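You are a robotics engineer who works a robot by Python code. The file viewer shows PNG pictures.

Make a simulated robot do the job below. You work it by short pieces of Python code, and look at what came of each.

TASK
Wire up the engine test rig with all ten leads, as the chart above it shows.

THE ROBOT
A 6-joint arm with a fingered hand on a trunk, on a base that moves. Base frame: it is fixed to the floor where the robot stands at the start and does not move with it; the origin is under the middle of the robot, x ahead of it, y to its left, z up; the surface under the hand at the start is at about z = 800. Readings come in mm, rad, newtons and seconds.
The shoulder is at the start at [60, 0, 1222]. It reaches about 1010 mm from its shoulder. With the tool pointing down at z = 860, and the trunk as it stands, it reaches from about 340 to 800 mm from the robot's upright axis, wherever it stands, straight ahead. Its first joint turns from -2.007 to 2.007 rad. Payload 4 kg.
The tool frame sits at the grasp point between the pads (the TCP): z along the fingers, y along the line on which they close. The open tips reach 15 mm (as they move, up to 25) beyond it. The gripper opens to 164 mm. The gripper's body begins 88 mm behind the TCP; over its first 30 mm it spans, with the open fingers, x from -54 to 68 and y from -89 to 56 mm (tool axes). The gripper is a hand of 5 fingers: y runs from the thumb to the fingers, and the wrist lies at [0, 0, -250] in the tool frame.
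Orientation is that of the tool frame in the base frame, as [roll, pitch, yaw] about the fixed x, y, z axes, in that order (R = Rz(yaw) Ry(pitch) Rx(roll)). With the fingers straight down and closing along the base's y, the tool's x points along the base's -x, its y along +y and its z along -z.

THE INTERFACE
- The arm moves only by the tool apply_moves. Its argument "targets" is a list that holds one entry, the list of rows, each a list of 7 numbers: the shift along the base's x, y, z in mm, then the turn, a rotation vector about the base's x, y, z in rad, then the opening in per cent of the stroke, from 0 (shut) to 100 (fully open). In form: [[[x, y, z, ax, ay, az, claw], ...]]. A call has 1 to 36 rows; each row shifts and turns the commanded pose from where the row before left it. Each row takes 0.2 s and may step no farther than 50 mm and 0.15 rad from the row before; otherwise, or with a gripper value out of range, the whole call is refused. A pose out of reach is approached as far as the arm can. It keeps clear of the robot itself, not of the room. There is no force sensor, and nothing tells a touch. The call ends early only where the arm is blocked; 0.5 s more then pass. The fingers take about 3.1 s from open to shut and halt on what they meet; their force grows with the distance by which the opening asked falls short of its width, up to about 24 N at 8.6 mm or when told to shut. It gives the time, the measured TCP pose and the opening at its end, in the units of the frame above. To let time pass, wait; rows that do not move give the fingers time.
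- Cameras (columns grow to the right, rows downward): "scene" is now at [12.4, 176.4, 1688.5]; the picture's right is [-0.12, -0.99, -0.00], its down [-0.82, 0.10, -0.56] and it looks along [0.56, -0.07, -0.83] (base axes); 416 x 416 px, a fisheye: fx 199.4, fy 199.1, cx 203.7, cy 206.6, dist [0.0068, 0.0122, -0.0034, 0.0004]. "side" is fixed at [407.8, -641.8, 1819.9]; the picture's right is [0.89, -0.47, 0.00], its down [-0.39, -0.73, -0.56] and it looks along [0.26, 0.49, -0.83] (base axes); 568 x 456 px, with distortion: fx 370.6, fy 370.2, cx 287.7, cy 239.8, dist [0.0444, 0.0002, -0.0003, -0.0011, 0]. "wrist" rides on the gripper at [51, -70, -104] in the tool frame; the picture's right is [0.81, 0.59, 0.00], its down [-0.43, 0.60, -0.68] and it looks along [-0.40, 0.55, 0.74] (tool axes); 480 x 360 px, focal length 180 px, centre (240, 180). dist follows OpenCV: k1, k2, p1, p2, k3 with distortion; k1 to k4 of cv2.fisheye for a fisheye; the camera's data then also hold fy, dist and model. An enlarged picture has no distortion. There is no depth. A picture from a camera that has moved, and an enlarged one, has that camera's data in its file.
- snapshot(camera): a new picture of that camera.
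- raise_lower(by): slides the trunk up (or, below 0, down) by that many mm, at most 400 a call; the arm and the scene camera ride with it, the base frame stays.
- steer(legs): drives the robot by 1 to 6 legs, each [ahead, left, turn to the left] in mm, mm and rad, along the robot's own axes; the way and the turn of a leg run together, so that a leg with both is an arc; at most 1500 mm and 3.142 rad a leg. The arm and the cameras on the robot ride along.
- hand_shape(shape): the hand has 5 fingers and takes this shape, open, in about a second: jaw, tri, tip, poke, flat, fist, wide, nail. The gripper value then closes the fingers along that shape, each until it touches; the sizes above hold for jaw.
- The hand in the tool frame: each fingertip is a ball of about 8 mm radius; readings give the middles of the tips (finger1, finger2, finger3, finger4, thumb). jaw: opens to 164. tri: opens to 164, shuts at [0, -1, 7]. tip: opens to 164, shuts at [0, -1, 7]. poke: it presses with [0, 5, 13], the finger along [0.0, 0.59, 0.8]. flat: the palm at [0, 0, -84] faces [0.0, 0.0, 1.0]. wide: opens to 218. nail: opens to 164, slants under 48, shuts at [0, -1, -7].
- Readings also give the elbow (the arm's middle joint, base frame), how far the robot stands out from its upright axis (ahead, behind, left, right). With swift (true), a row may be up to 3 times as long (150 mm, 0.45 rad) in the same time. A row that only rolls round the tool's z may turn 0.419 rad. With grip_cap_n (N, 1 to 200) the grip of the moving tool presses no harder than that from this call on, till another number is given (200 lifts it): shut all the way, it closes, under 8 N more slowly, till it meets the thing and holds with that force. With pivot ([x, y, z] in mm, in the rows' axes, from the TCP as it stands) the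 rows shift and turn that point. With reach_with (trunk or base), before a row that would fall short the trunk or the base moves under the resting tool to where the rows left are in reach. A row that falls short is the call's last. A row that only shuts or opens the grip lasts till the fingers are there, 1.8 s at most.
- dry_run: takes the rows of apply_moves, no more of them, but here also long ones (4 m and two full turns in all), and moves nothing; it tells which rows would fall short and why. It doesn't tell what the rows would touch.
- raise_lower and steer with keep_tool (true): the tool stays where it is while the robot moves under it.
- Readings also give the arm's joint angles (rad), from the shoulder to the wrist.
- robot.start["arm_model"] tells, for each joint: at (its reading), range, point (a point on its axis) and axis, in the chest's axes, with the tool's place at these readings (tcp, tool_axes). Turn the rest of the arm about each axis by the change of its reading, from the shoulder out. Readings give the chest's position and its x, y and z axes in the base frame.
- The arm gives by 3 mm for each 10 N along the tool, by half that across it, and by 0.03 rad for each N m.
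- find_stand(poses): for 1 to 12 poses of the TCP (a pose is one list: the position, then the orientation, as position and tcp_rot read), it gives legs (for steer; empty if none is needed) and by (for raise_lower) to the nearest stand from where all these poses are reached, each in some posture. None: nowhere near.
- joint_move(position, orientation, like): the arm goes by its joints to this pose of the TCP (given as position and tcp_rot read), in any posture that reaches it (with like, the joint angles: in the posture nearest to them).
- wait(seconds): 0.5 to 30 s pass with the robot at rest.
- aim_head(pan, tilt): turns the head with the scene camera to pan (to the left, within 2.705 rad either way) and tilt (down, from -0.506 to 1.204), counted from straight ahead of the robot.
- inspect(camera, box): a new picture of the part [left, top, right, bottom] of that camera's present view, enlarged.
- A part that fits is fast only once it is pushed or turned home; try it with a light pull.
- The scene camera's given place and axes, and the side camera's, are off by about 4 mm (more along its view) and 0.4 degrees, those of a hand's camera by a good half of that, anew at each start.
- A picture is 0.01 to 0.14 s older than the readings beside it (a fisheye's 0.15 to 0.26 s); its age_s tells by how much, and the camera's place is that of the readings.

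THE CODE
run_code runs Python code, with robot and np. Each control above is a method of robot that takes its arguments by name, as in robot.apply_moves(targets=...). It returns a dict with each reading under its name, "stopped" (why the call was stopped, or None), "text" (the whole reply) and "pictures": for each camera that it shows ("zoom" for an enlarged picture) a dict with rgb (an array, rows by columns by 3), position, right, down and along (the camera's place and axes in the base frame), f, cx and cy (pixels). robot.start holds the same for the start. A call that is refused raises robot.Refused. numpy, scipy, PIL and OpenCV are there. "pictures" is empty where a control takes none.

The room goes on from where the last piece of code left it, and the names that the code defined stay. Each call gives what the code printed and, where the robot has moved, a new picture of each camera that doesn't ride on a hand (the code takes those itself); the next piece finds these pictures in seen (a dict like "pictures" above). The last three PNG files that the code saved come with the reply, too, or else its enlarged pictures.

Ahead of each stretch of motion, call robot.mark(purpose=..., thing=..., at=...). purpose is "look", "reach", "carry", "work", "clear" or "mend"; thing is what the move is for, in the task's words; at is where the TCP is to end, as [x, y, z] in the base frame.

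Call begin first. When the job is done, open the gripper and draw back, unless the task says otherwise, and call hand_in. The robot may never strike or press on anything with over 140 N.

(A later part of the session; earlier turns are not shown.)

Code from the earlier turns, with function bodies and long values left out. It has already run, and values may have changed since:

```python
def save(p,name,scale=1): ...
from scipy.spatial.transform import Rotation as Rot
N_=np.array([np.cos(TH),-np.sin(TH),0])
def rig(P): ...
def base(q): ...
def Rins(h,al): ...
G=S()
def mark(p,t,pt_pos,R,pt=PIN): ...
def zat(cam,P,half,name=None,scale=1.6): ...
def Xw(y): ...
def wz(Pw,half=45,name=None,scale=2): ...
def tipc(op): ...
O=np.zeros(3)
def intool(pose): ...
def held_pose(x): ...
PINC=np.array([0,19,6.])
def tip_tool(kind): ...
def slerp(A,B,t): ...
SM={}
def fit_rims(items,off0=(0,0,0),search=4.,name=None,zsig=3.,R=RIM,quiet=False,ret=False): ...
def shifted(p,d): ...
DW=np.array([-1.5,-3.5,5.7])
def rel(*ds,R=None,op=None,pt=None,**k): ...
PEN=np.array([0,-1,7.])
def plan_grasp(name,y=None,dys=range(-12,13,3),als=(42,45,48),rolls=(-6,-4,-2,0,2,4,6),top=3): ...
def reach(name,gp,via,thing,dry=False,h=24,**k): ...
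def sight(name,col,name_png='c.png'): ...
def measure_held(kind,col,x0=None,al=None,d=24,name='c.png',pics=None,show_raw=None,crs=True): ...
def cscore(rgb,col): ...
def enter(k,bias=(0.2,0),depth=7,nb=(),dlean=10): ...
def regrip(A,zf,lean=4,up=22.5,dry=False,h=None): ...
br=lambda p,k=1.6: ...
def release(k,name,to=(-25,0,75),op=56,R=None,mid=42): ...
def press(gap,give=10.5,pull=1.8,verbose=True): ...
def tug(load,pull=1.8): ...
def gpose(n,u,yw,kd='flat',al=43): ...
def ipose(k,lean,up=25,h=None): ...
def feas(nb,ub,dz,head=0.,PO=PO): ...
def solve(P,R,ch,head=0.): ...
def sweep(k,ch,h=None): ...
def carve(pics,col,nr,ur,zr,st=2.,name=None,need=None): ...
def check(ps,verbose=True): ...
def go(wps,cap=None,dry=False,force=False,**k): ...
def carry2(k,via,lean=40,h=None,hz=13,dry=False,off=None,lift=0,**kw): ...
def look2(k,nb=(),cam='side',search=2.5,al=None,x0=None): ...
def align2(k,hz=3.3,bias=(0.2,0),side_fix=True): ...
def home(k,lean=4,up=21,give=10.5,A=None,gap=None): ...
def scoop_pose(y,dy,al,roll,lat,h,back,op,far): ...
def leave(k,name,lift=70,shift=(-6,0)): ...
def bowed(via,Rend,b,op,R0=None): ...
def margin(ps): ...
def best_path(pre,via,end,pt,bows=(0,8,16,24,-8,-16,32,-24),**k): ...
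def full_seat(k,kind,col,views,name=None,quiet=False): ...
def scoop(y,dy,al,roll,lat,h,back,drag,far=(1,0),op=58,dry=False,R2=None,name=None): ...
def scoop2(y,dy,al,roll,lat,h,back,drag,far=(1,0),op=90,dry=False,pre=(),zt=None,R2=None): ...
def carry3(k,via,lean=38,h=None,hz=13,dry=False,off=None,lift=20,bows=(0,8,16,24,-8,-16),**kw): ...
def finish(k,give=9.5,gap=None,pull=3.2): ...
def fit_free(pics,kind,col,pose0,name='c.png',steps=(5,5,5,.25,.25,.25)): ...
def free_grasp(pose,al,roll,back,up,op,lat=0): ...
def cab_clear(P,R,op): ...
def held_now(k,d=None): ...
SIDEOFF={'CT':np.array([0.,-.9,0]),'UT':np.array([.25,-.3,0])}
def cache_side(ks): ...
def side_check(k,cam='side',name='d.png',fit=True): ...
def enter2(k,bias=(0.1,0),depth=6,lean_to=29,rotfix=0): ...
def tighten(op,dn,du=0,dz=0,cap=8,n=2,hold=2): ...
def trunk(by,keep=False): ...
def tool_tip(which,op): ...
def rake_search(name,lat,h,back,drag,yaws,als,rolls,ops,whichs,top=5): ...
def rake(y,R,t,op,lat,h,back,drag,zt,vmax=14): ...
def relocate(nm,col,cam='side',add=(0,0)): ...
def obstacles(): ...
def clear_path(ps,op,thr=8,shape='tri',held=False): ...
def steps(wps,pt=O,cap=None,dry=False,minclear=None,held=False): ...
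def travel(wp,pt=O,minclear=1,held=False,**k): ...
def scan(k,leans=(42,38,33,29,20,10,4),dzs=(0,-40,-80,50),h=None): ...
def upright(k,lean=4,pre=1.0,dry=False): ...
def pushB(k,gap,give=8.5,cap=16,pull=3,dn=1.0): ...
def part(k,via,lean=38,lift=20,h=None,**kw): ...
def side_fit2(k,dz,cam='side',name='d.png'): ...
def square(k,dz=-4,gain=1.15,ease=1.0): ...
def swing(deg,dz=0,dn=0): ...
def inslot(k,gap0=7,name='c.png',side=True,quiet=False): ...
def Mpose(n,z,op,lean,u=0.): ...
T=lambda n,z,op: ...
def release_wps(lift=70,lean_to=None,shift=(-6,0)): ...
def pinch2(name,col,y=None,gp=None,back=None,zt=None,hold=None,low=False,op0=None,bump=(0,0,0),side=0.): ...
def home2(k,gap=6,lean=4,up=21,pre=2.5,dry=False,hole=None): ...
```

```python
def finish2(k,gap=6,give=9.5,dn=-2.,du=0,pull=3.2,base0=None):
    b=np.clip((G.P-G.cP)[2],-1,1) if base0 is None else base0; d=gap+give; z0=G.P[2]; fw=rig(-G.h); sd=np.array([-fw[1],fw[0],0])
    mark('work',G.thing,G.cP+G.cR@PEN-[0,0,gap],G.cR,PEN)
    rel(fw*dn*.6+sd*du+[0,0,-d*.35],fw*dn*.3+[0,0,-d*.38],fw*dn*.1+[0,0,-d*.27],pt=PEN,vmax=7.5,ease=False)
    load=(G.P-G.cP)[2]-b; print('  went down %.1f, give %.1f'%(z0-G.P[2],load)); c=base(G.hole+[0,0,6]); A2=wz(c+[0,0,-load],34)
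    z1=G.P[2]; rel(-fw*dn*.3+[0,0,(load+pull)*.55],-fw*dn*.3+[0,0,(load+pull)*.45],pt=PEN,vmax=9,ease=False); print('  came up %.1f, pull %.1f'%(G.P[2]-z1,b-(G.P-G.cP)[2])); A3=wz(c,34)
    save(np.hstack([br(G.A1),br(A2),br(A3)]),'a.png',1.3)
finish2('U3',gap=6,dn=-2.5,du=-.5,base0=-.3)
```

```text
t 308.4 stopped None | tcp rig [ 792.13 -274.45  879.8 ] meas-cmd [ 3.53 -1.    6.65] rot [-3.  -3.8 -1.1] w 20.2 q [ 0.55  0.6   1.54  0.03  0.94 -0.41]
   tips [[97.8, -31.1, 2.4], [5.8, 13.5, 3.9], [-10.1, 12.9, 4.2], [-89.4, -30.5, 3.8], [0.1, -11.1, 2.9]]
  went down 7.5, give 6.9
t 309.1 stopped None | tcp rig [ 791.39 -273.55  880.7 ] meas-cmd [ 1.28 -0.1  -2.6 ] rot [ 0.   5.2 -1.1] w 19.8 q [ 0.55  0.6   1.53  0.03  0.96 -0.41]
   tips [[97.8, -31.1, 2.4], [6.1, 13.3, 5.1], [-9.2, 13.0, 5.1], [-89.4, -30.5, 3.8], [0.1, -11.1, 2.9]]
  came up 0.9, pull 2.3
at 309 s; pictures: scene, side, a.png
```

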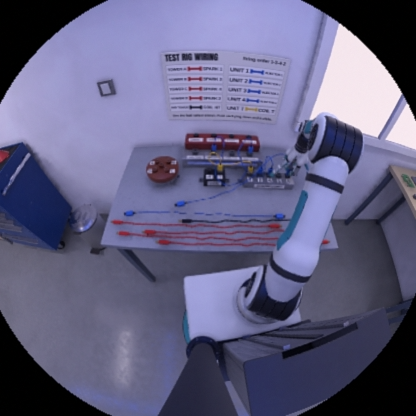

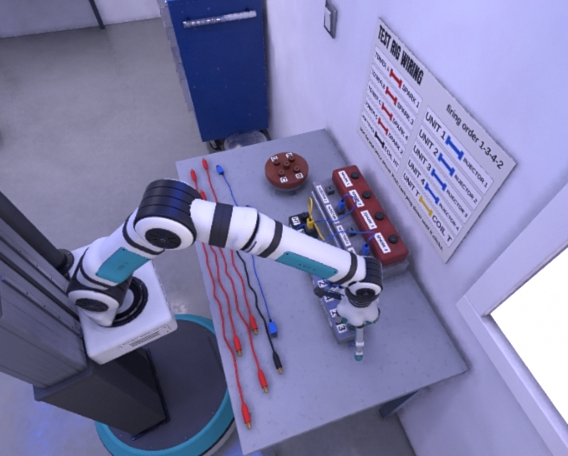

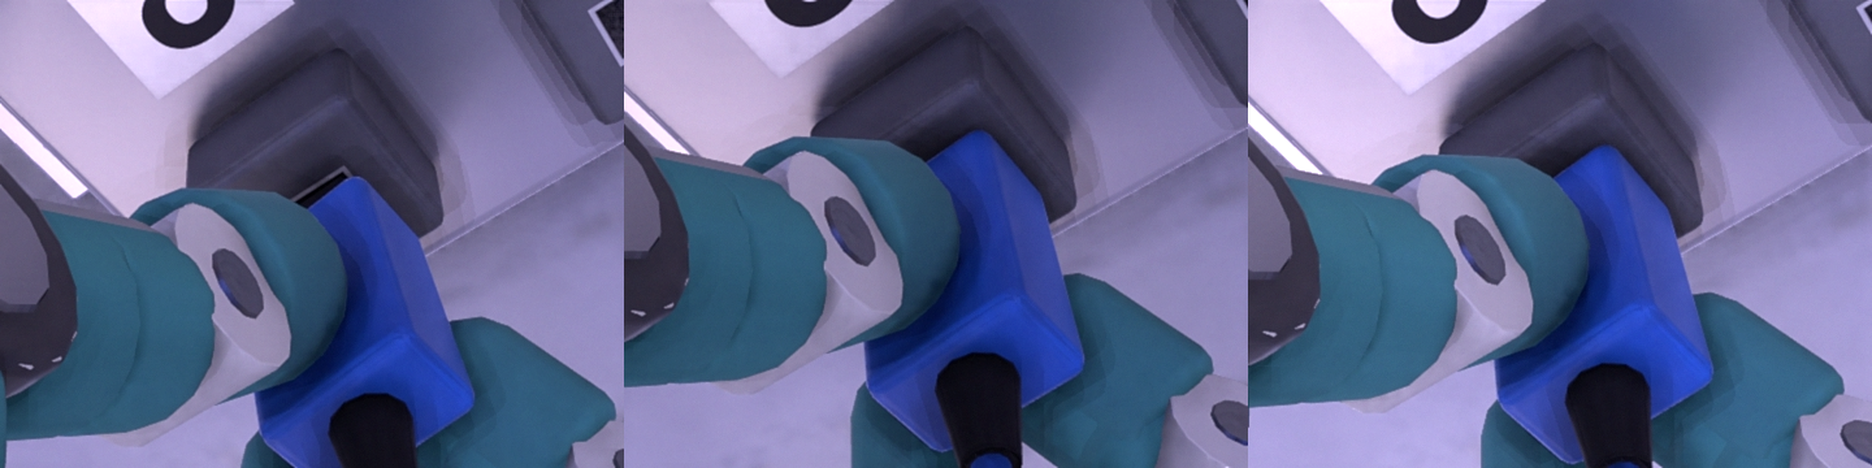

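```python
leave('U3','b3R',lift=78,shift=(-15,0))
full_seat('U3','flat','blue',[('side',['U1']),('scene',['U1'])],'a.png');
p=zat('scene',base([730,-10,850]),62,'s.png')
def find_blob(col,guess,cam='scene',half=45):
    p=shifted(zat(cam,base([*guess,805]),half),DW); return p
G.lying['b3L']=(640,245,1.7,'flat'); yy=relocate('b3L','blue',cam='scene'); plan_grasp('b3L')
```

```text
t 310.8 stopped None | tcp rig [ 774.99 -272.26  961.2 ] meas-cmd [-0.12  1.19 -0.1 ] rot [-0.   3.2  1.9] w 51.3 q [ 0.55  0.47  1.51  0.03  1.1  -0.41]
   tips [[111.9, -36.9, -11.2], [20.1, 29.2, 7.5], [-19.0, 27.4, 7.7], [-112.2, -37.5, -11.2], [0.2, -33.3, 6.9]]
   U3 gap 2.0 n -0.1 u -0.2 tilts 3.3 -4.2 yaw 0.5 0.27 [58, 69]
  plug [637.24 223.19 807.8 ] yaw deg 108.7 res 0.08 n 41
   5.5 (-3, 42, 0, {})
   5.3 (-6, 42, 0, {})
   5.2 (0, 42, -2, {})
at 311 s; pictures: scene, side, a.png, s.png, c.png
```

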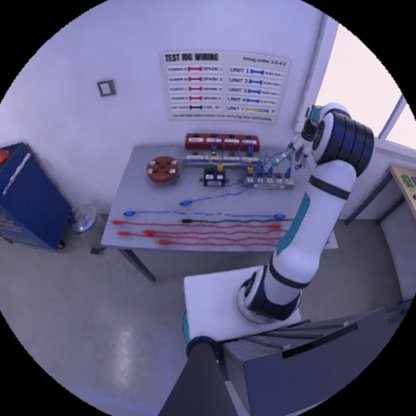

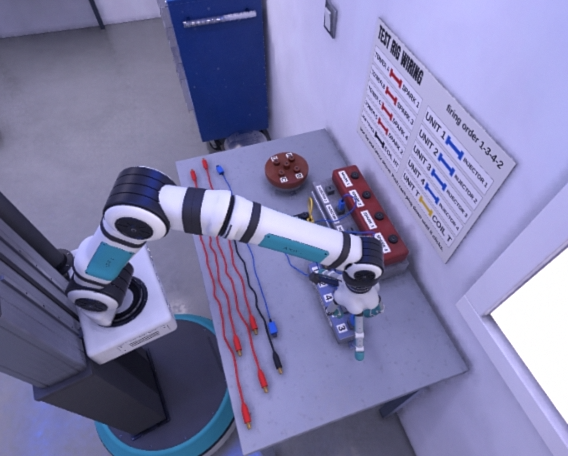

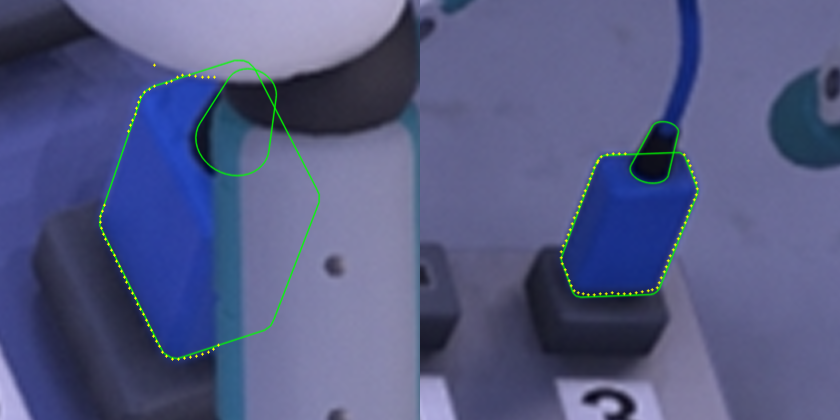

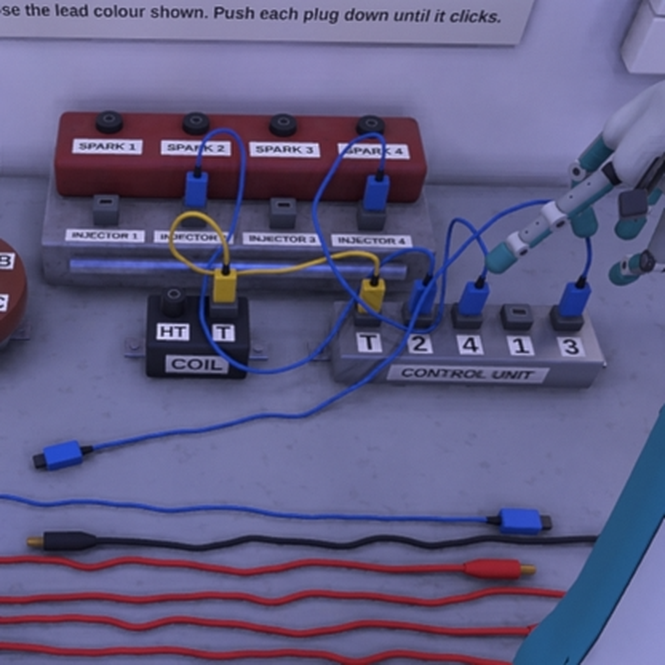

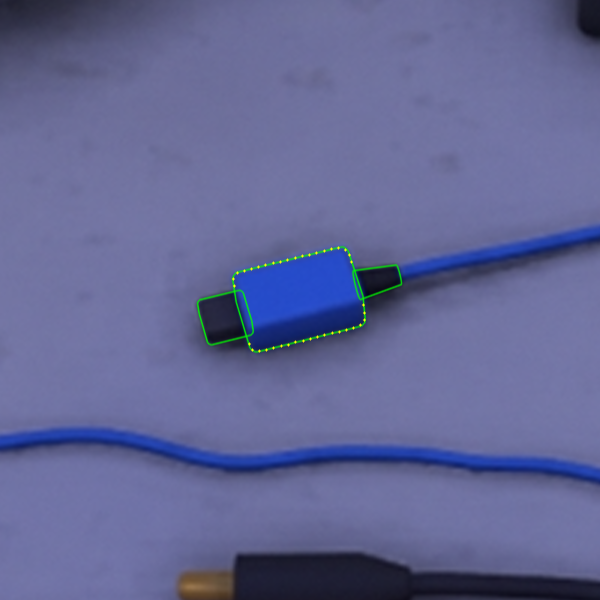

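```python
ps_=shifted(zat('side',base(SM['U3']+[0,0,15]),38),-SIDEOFF['U3'])
full_seat('U3','flat','blue',[(ps_,[]),('scene',['U1'])],'a.png');
full_seat('U3','flat','blue',[('scene',['U1'])]); full_seat('U4','flat','blue',[('scene',['U1'])])
p=zat('scene',base(SM['U1']+[0,0,10]),13); save(br(p,1.5),'s.png',2)
save(br(wz(base(SM['U1']+DW+[0,0,10]),60),1.5),'w.png',2)
```

```text
U3 gap 2.3 n -0.1 u -0.1 tilts 3.0 -4.3 yaw 0.5 0.21 [60, 69]
   U3 gap 2.9 n 0.1 u 0.2 tilts 1.4 -4.4 yaw 0.2 0.11 [69]
   U4 gap 1.3 n 0.1 u 0.2 tilts -1.0 -0.0 yaw -0.0 0.08 [74]
at 311 s; pictures: a.png, s.png, w.png
```

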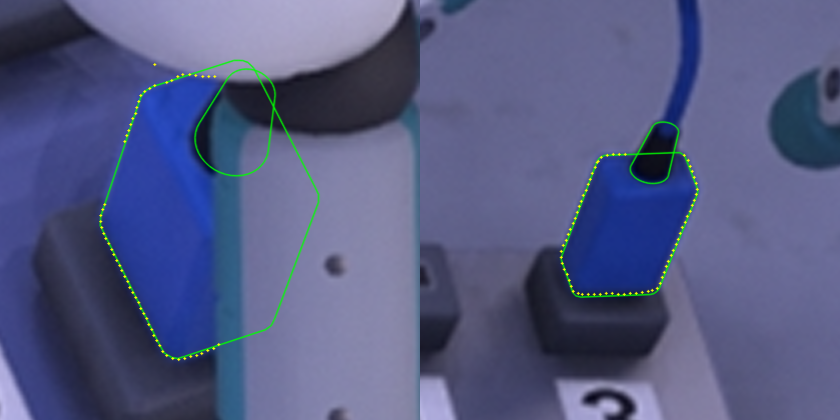

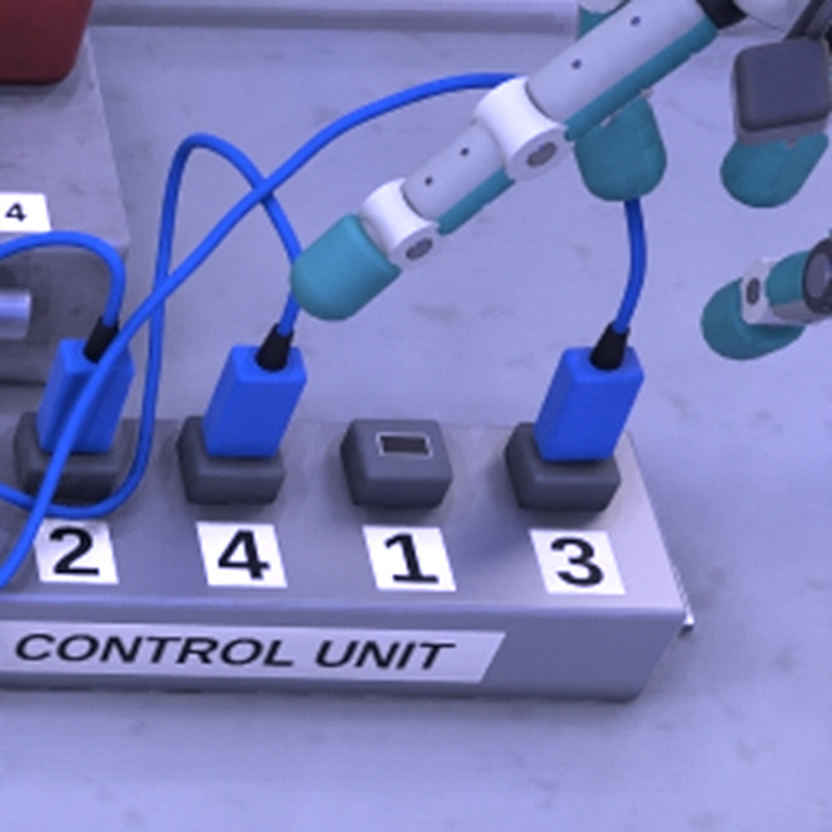

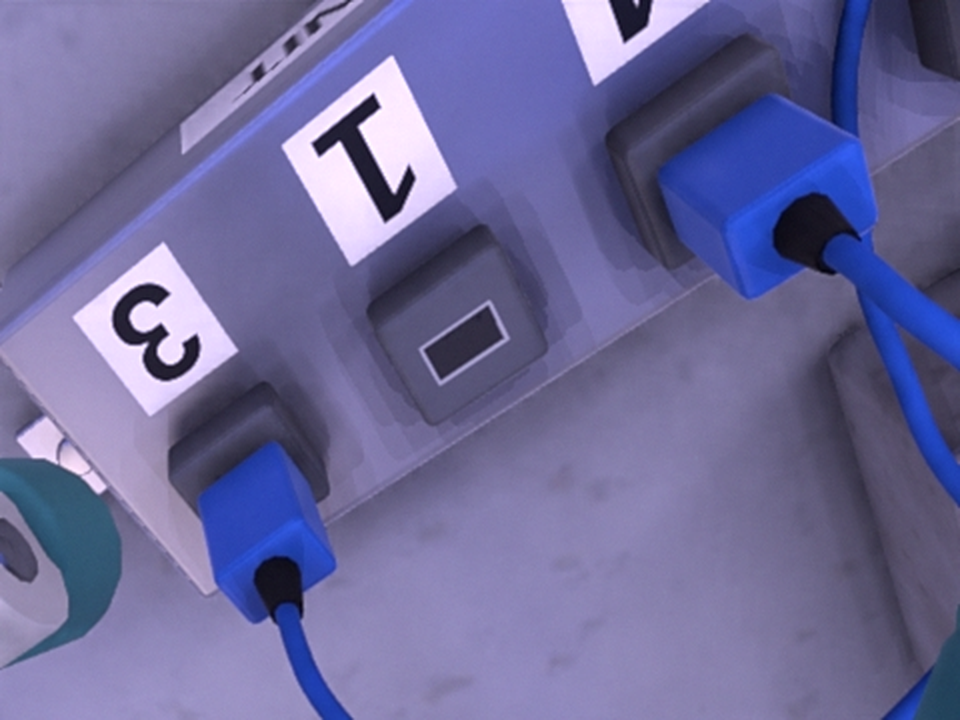

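```python
pr=wz(base(SM['U1']+[-4,-4.5,7.3]),25); o=fit_rims([(pr,'U1')],off0=(-4,-4.5,7.3),zsig=.05,search=3)
ims=[]
for k in ('U3','U4'):
    pw=shifted(wz(base(SM[k]+o+[0,0,18]),30),-o)
    v=[(pw,[]),('scene',['U1'])]+([(ps_,[])] if k=='U3' else [])
    ims.append(full_seat(k,'flat','blue',v)[:,:840]); full_seat(k,'flat','blue',v[:1])
save(np.vstack(ims),'a.png')
```

```text
rims: shift [-2.7  -4.49  7.3 ] res 0.21 [('U1', 48)]
   U3 gap 1.7 n -0.3 u 0.6 tilts 1.9 -3.1 yaw 1.2 0.41 [294, 70, 61]
   U3 gap 3.3 n -1.0 u 0.9 tilts 1.2 -3.5 yaw 0.8 0.25 [296]
   U4 gap 4.2 n -1.3 u -0.6 tilts -2.4 0.3 yaw -0.9 0.3 [357, 72]
   U4 gap 3.0 n -0.9 u -0.4 tilts -1.9 0.0 yaw -1.1 0.23 [355]
at 311 s; pictures: a.png
```

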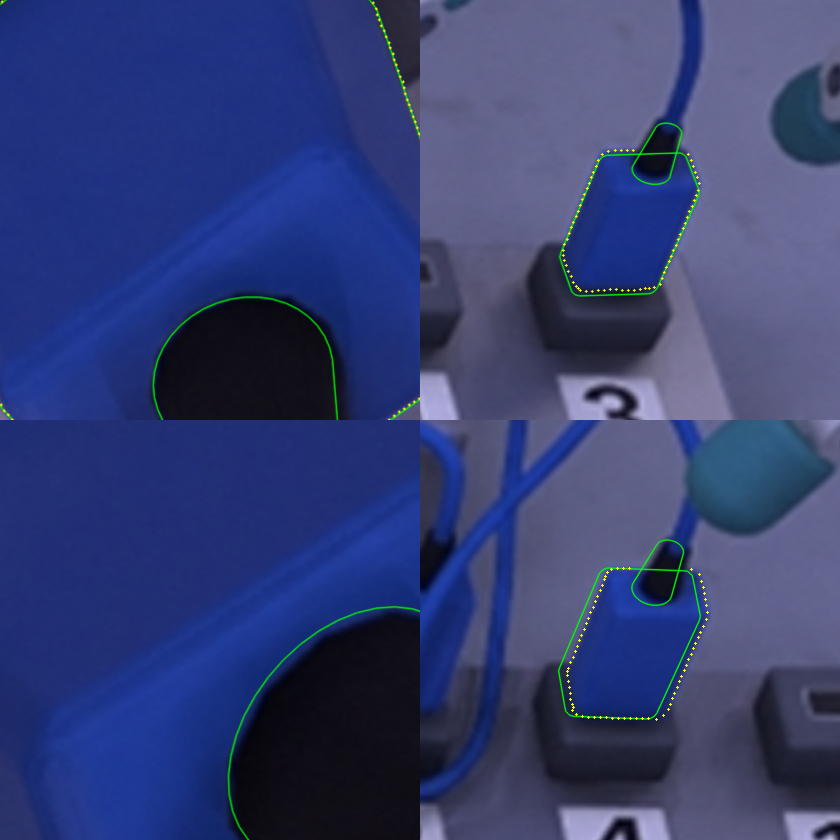

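```python
gp=(-2,42,0)
via=[((715,-250,978),.05),((655,-60,950),.45),((640,150,890),.9)]
ps=reach('b3L',gp,via,G.thing,dry=True); print(G.qs[[0,5,10,-1]])
if not G.problem:
    reach('b3L',gp,via,G.thing); y=sight('b3L','blue'); plan_grasp('b3L',y=(y[0],y[1],y[3],'flat'))
full_seat('U3','flat','blue',[('side',['U1']),('scene',['U1'])],'d.png'); full_seat('U4','flat','blue',[('side',['U1']),('scene',['U1'])]);
```

```text
rows 16 q end [-0.02  0.51  2.    1.01  1.06  0.73] min|J6| 1.06 max step 0.13
[[ 0.56  0.42  1.58  0.03  1.09 -0.41]
 [ 0.41  0.26  1.84  0.17  1.25  0.07]
 [ 0.18  0.34  1.96  0.57  1.22  0.57]
 [-0.02  0.51  2.    1.01  1.06  0.73]]
  rows 16 q end [-0.02  0.51  2.    1.01  1.06  0.73] min|J6| 1.06 max step 0.13
  rows 16 q end [-0.02  0.51  2.    1.01  1.06  0.73] min|J6| 1.06 max step 0.13
t 315.0 stopped None | tcp rig [641.37 214.77 859.9 ] meas-cmd [0.22 1.53 0.97] rot [ 2.3 -1.4  2.5] w 56.0 q [-0.02  0.51  2.    1.01  1.07  0.73]
   tips [[111.9, -36.9, -11.2], [22.5, 29.8, 7.2], [-21.0, 29.8, 7.1], [-112.2, -37.5, -11.2], [-0.4, -36.1, 7.5]]
  plug [641.88 220.75 807.92] yaw deg 108.3 res 0.1 n 91
   5.3 (-6, 42, 0, {})
   5.2 (0, 42, -2, {})
   5.0 (-9, 42, 0, {})
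   U3 gap 0.4 n 0.2 u -0.1 tilts 2.4 -4.8 yaw -0.0 0.17 [109, 0]
   U4 gap 2.2 n -0.6 u 0.2 tilts 2.0 8.8 yaw 1.0 0.31 [72, 0]
at 315 s; pictures: scene, side, a.png, c.png, d.png
```

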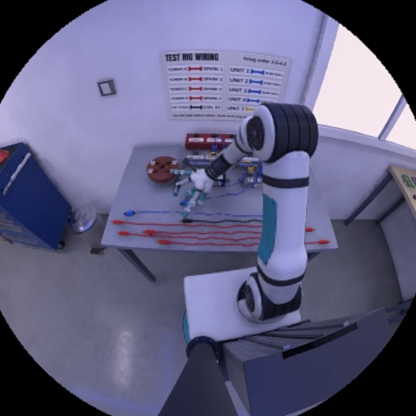

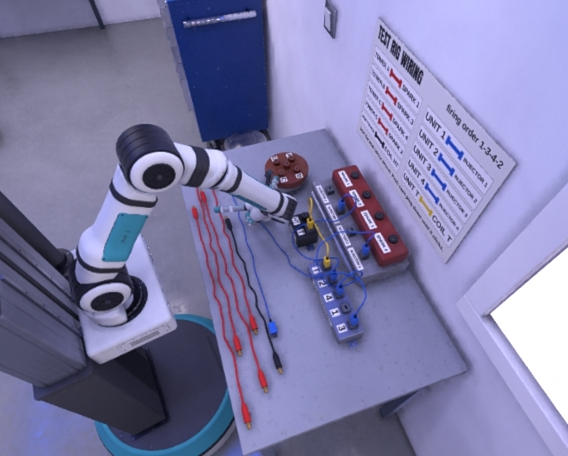

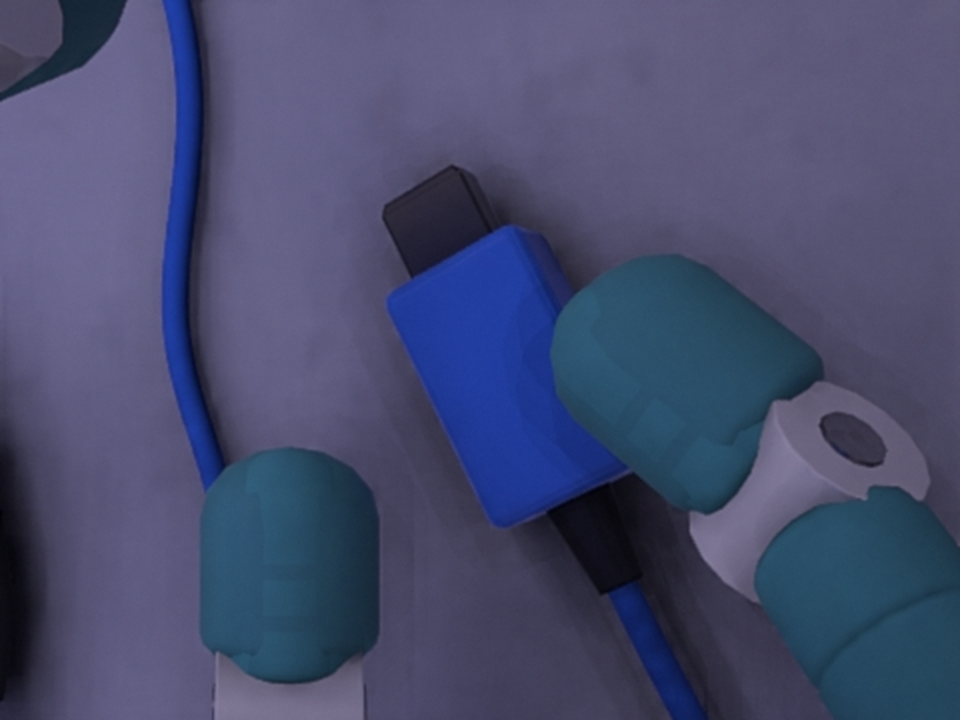

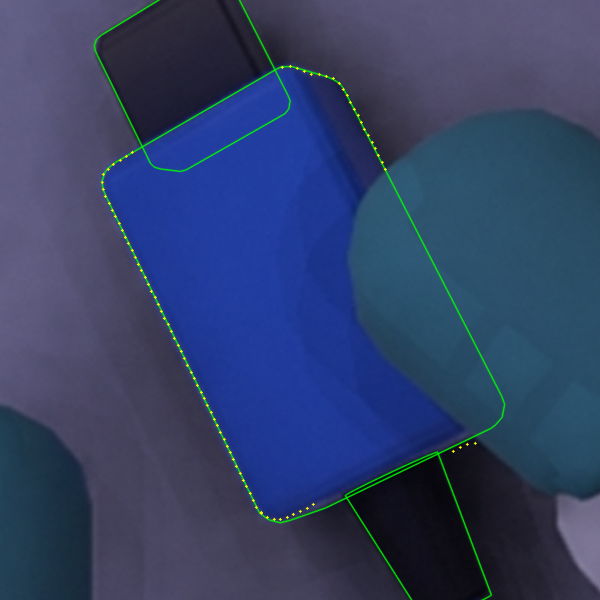

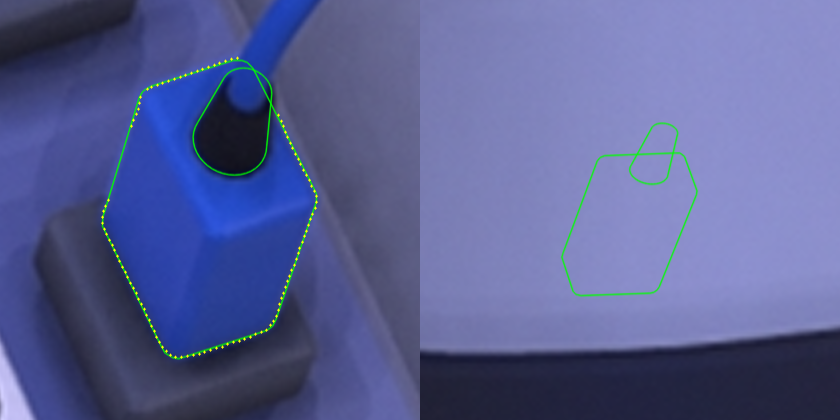

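```python
pinch2('b3L','blue',gp=(-2,42,0),back=25);
scan('I3')
```

```text
near: {'f3-table': (-0.6, 0), 'f2-table': (-0.6, 0)}
t 317.1 stopped None | tcp rig [646.91 206.52 829.9 ] meas-cmd [ 0.19 -0.83  0.36] rot [ 4.2 -0.8 -0.6] w 33.1 q [0.   0.58 1.98 1.03 1.04 0.68]
   tips [[108.2, -35.8, -7.0], [17.2, 19.2, 7.1], [-18.3, 19.5, 7.5], [-109.1, -35.5, -6.8], [0.5, -24.0, 5.8]]
  held: face [ 0.21  1.94 28.3 ] alpha,lean,roll [41.65 -1.3  -0.46] | pinch behind face 27.2 off axis [-1.37 -0.96 -0.  ] (np.float64(0.18), 223)
I3 0 42:(-0.53 0.12 0.59) 38:(-0.24 0.22 0.30) 33:(-0.13 0.35 0.19) 29:(-0.09 0.46 0.15) 20:(-0.04 0.71 0.10) 10:(-0.01 0.98 0.08) 4:(-0.00 1.15 0.07)
I3 -40 42:(-0.31 0.19 0.37) 38:(-0.18 0.30 0.24) 33:(-0.11 0.44 0.16) 29:(-0.07 0.54 0.13) 20:(-0.04 0.79 0.10) 10:(-0.01 1.06 0.08) 4:(-0.00 1.23 0.07)
I3 -80 42:(-0.21 0.28 0.27) 38:(-0.14 0.39 0.20) 33:(-0.09 0.52 0.15) 29:(-0.07 0.63 0.12) 20:(-0.03 0.87 0.09) 10:(-0.01 1.15 0.07) 4:(-0.00 1.32 0.07)
I3 50 42:(-1.57 0.06 1.64) 38:(-0.44 0.12 0.50) 33:(-0.18 0.26 0.24) 29:(-0.11 0.37 0.17) 20:(-0.04 0.61 0.11) 10:(-0.02 0.89 0.08) 4:(-0.01 1.06 0.07)
at 317 s; pictures: scene, side, a.png, c.png
```

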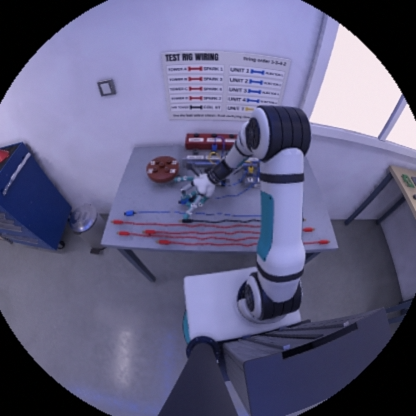

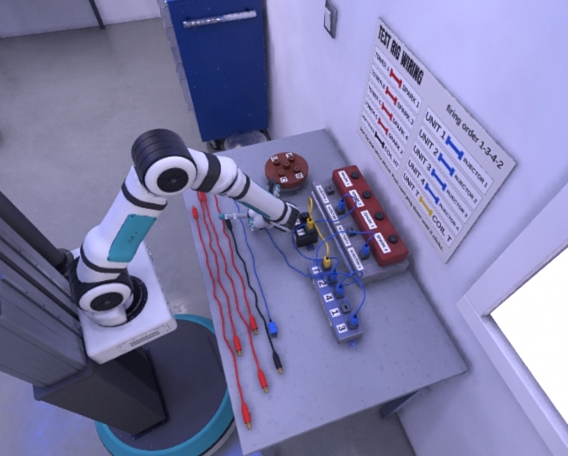

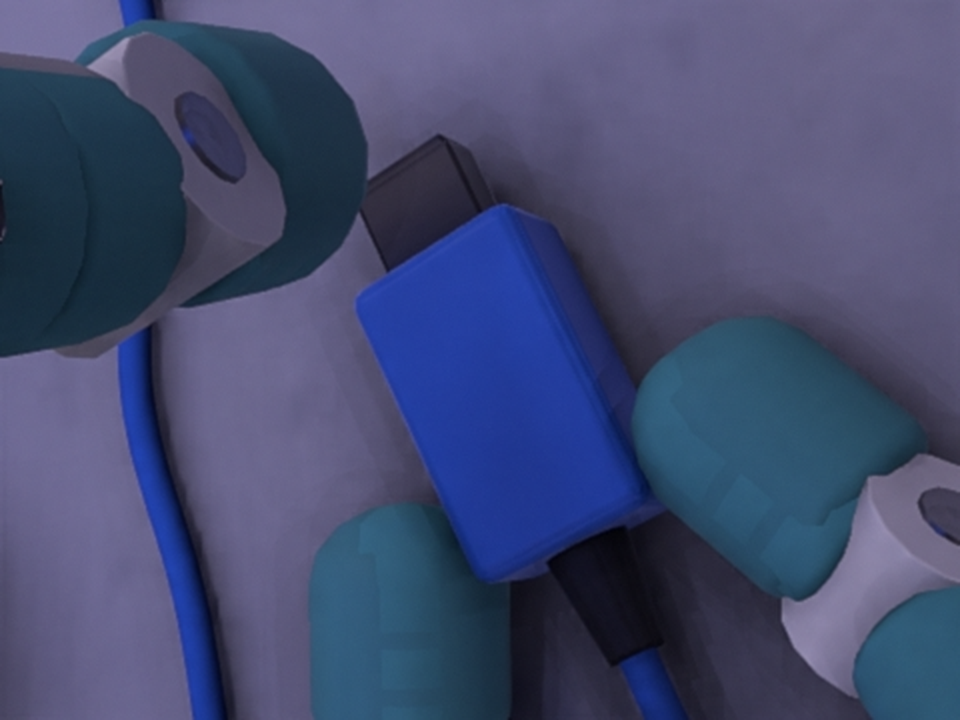

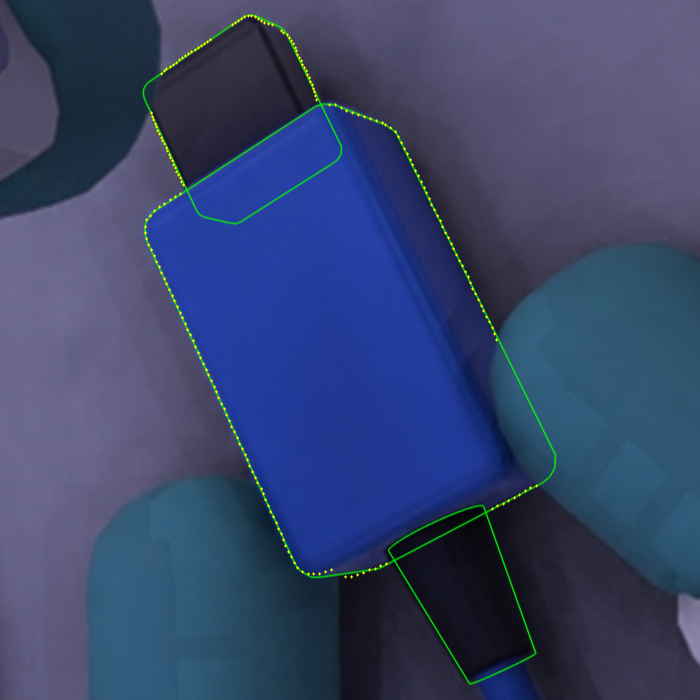

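```python
G.held=intool(held_pose([0,0,23.5,51,0,0]))
via=[((655,205,900),.15),((705,175,1010),.45),((790,140,1055),.75),((875,75,1020),.95),((900,12,945),1)]
ps=carry3('I3',via,lean=39,off=(-4.5,-5.5,8.4),dry=True,lift=22); print(G.qs)
```

```text
bow 0 margin 0.30 min|J6| 0.20 step 0.13
  rows 21 q end [ 0.07  0.42  1.85 -0.26  0.2   0.32] min|J6| 0.2 max step 0.13
[[-0.01  0.54  1.98  0.99  1.04  0.71]
 [-0.02  0.45  1.98  0.9   1.05  0.76]
 [-0.01  0.38  1.95  0.79  1.06  0.79]
 [-0.03  0.32  1.92  0.68  1.08  0.82]
 [-0.05  0.27  1.88  0.59  1.09  0.84]
 [-0.07  0.23  1.83  0.5   1.1   0.85]
 [-0.09  0.2   1.79  0.41  1.11  0.85]
 [-0.11  0.18  1.76  0.33  1.11  0.84]
 [-0.13  0.17  1.73  0.25  1.09  0.82]
 [-0.15  0.16  1.7   0.17  1.07  0.79]
 [-0.16  0.16  1.67  0.09  1.04  0.76]
 [-0.17  0.17  1.66  0.02  1.    0.71]
 [-0.17  0.17  1.66 -0.05  0.94  0.67]
 [-0.15  0.19  1.66 -0.11  0.85  0.6 ]
 [-0.12  0.22  1.67 -0.16  0.74  0.53]
 [-0.08  0.24  1.71 -0.22  0.61  0.46]
 [-0.04  0.26  1.76 -0.23  0.51  0.4 ]
 [ 0.01  0.3   1.8  -0.22  0.39  0.34]
 [ 0.05  0.35  1.83 -0.23  0.29  0.3 ]
 [ 0.07  0.4   1.84 -0.23  0.23  0.29]
 [ 0.07  0.42  1.85 -0.26  0.2   0.32]]
at 317 s; pictures: none, as the robot has not moved
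```

```python
def part(k,via,lean=38,lift=20,h=None,**kw):
    """first stretch of a carry, up to the last via point"""
    h=-N_ if h is None else h; Ri=Rins(h,lean); tt=tip_tool(G.kind); t0=G.cP+G.cR@tt; op=G.open; G.target=None
    wp=([(t0+[0,0,lift],slerp(G.cR,Ri,.02),op)] if lift else [])+[(base(p),slerp(G.cR,Ri,s),op) for p,s in via]
    mark('carry',G.thing,base(SM[k]+DW),Ri,tt); travel(wp,pt=tt,held=True,**kw)
rel([0,0,1],[0,0,3],pt=PINC,vmax=2,ease=False)
pose=measure_held('flat','blue',al=43,d=26)
if abs((G.tips[1]-G.tips[2])[0])<34.5 and G.hx[3]<52:
    G.held=intool(held_pose([0,0,23.5,51,0,0]))
    part('I3',[((655,205,900),.15),((705,175,1010),.45),((790,140,1055),.75),((865,85,1028),.93)],lean=39,lift=18)
    measure_held('flat','blue',al=52,d=26)
    zat('scene',base([830,-60,930]),55,'s.png'); zat('side',base([830,-80,900]),75,'s2.png');
```

```text
t 318.0 stopped None | tcp rig [648.51 205.96 833.7 ] meas-cmd [ 1.8  -1.39  0.16] rot [ 3.7  1.1 -0.6] w 35.1 q [0.   0.57 1.98 1.02 1.04 0.69]
   tips [[111.5, -37.0, -10.7], [17.2, 22.1, 7.2], [-16.0, 22.0, 6.7], [-113.4, -36.6, -10.8], [-0.2, -26.2, 7.0]]
  held: face [ 0.8   1.96 27.36] alpha,lean,roll [41.47 -1.39 -0.35] | pinch behind face 28.6 off axis [-0.9   1.53 -0.  ] (np.float64(0.2), 232)
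  rows 17 q end [-0.1   0.23  1.72 -0.22  0.63  0.48] min|J6| 0.63 max step 0.11
t 321.9 stopped None | tcp rig [ 855.45   86.11 1057.3 ] meas-cmd [ 0.36  2.3  -0.6 ] rot [-4.1  0.8  2.1] w 35.1 q [-0.1   0.23  1.72 -0.22  0.64  0.48]
   tips [[111.5, -37.0, -10.7], [15.8, 21.7, 6.9], [-16.5, 21.5, 7.1], [-113.4, -36.6, -10.8], [-0.2, -26.2, 7.0]]
  held: face [ 0.25  0.77 27.21] alpha,lean,roll [45.69 -0.94 -1.49] | pinch behind face 29.0 off axis [-1.08  0.06 -0.  ] (np.float64(0.15), 206)
at 322 s; pictures: scene, side, c.png, s.png, s2.png
```

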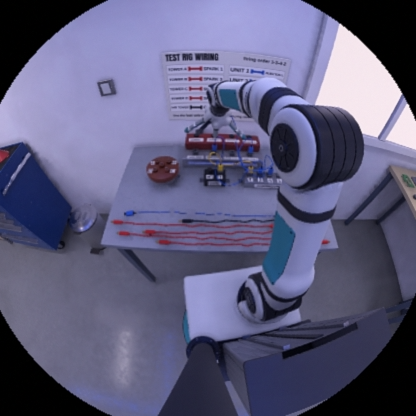

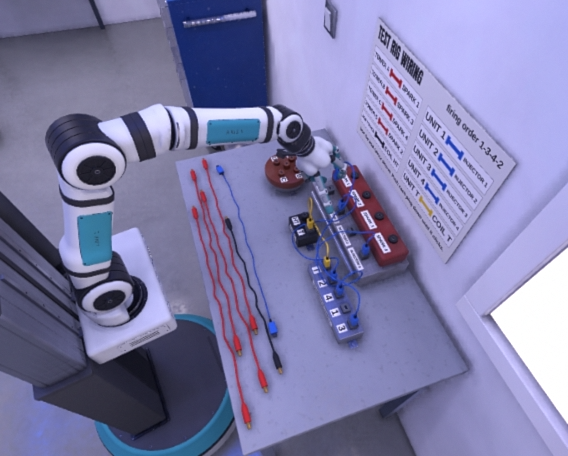

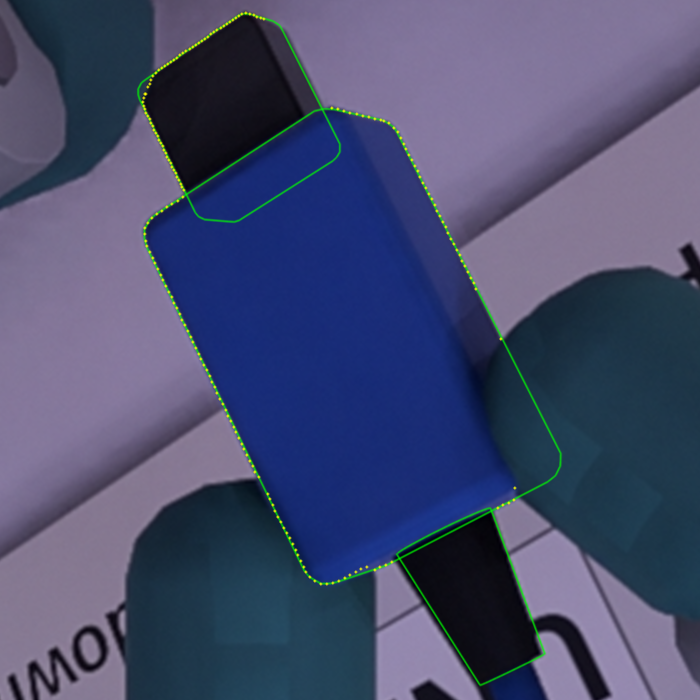

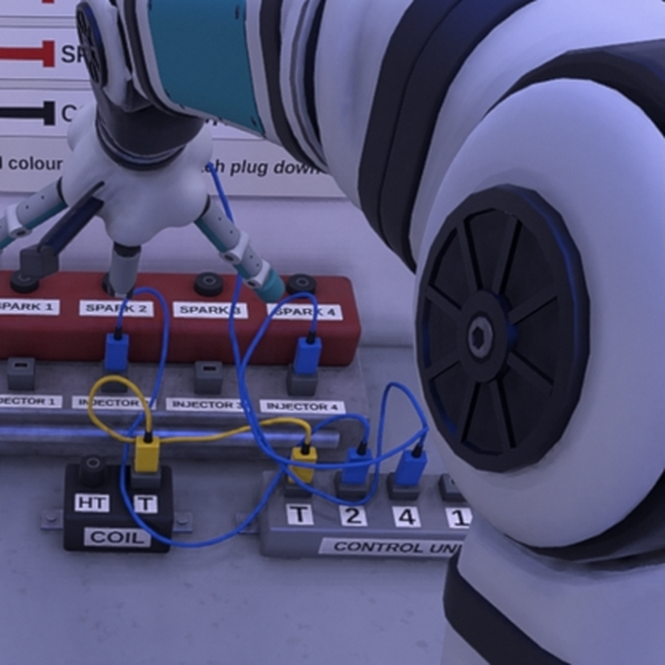

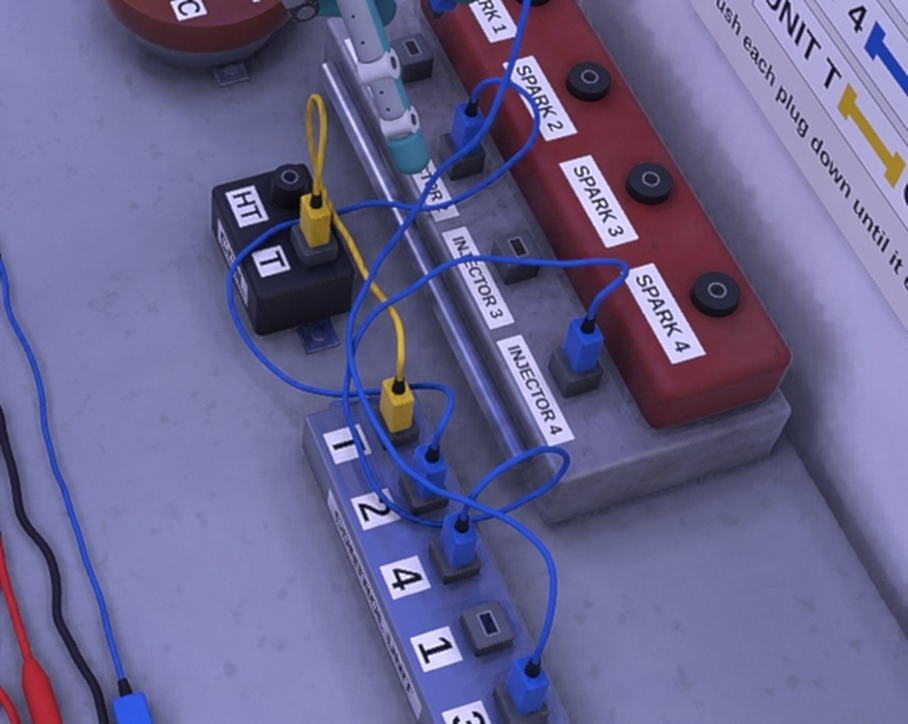

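```python
G.held=intool(held_pose(G.hx+[0,-.8,-.8,2,0,0]))
carry3('I3',[((892,35,975),.7),((903,5,930),1)],lean=38.5,off=(-4.5,-5.5,8.4),lift=0,bows=(0,))
look2('I3',al=47)
```

```text
bow 0 margin 0.55 min|J6| 0.22 step 0.10
  rows 6 q end [ 0.07  0.41  1.84 -0.28  0.22  0.38] min|J6| 0.22 max step 0.1
t 323.8 stopped None | tcp rig [890.67  -0.9  926.5 ] meas-cmd [-0.75  1.04 -0.74] rot [1.1 6.2 5.2] w 34.6 q [ 0.07  0.41  1.84 -0.26  0.23  0.35]
   tips [[113.5, -37.7, -11.1], [15.3, 20.8, 7.2], [-16.5, 21.5, 7.1], [-113.4, -36.6, -10.8], [-0.2, -26.2, 7.0]]
  held: face [ 0.06  0.76 27.5 ] alpha,lean,roll [44.6  -1.35 -3.73] | pinch behind face 28.8 off axis [-1.35  0.15  0.  ] (np.float64(0.32), 175)
  rims: shift [-3.39 -5.97  8.39] res 0.11 [('I3', 30)]
  own rim [0. 0. 0.] tip - hole [ 0.57  0.27 12.46] tilt n,u deg [-6.47 -0.46] width axis [-0.04  1.   -0.  ]
  fixed rim [ 0.12 -0.75  0.  ] hole correction [-0.46  0.18  0.28] n 30
  => tip - hole [ 1.02  0.09 12.18]
at 324 s; pictures: scene, side, b.png, d.png, a.png
```

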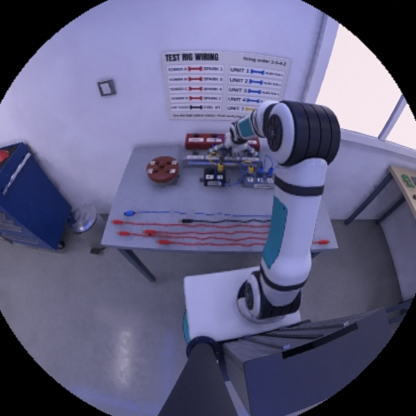

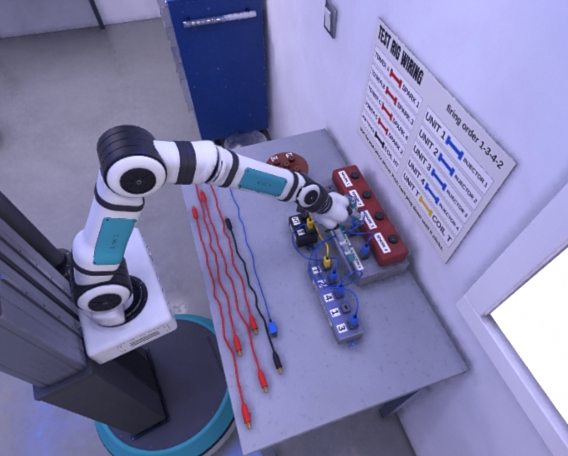

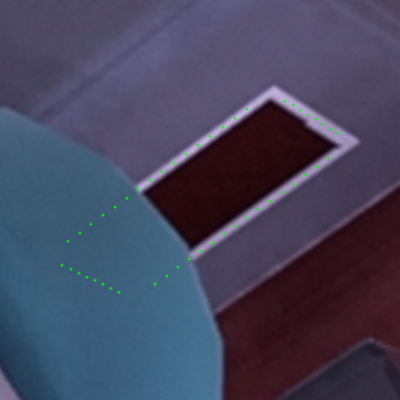

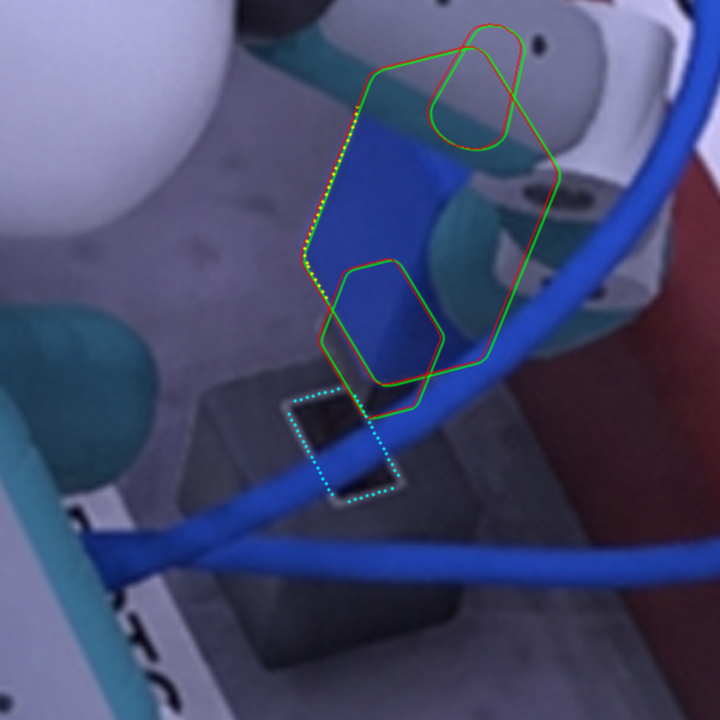

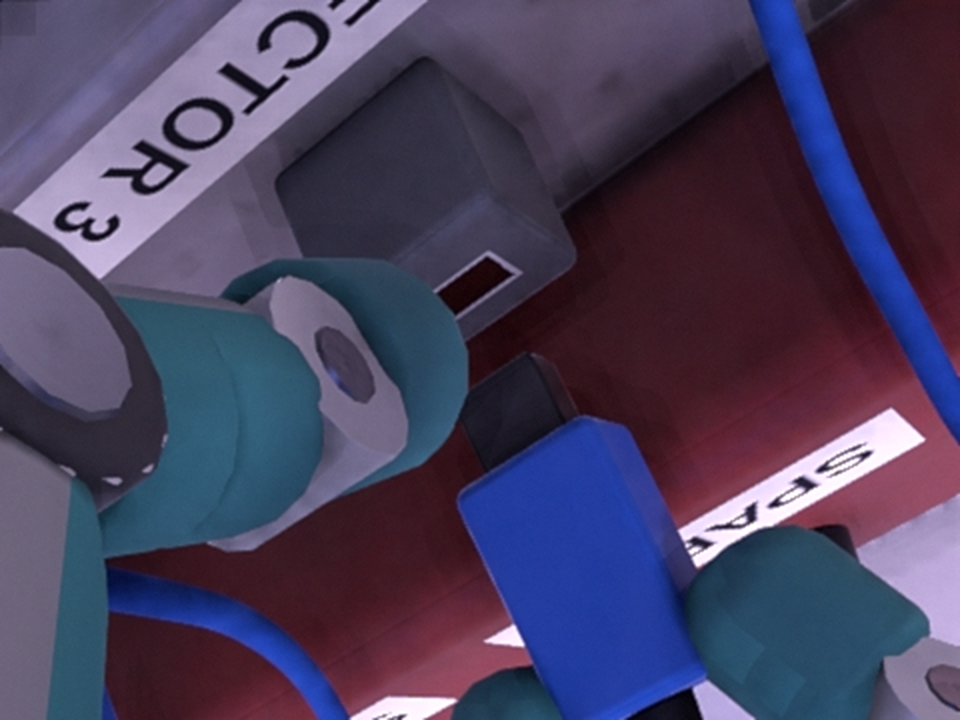

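```python
align2('I3',hz=3.0)
look2('I3')
```

```text
t 324.9 stopped None | tcp rig [890.89  -0.36 918.2 ] meas-cmd [0.27 1.04 0.14] rot [-3.5  8.3  1.4] w 35.7 q [ 0.05  0.42  1.85 -0.44  0.23  0.58]
   tips [[113.5, -37.7, -11.1], [16.5, 20.9, 6.2], [-15.0, 20.2, 6.1], [-113.4, -36.6, -10.8], [-0.2, -26.2, 7.0]]
  held: face [ 1.05  0.46 26.92] alpha,lean,roll [45.14 -0.04 -3.31] | pinch behind face 28.9 off axis [-0.28 -0.57  0.  ] (np.float64(0.23), 171)
  rims: shift [-4.23 -5.53  8.64] res 0.09 [('I3', 22)]
  own rim [0. 0. 0.] tip - hole [-0.1   0.8   3.31] tilt n,u deg [-7.05  1.09] width axis [0.01 1.   0.02]
  fixed rim [ 0.12 -0.75  0.  ] hole correction [-0.13  0.06  0.07] n 39
  => tip - hole [0.03 0.75 3.24]
at 325 s; pictures: scene, side, b.png, d.png, a.png
```

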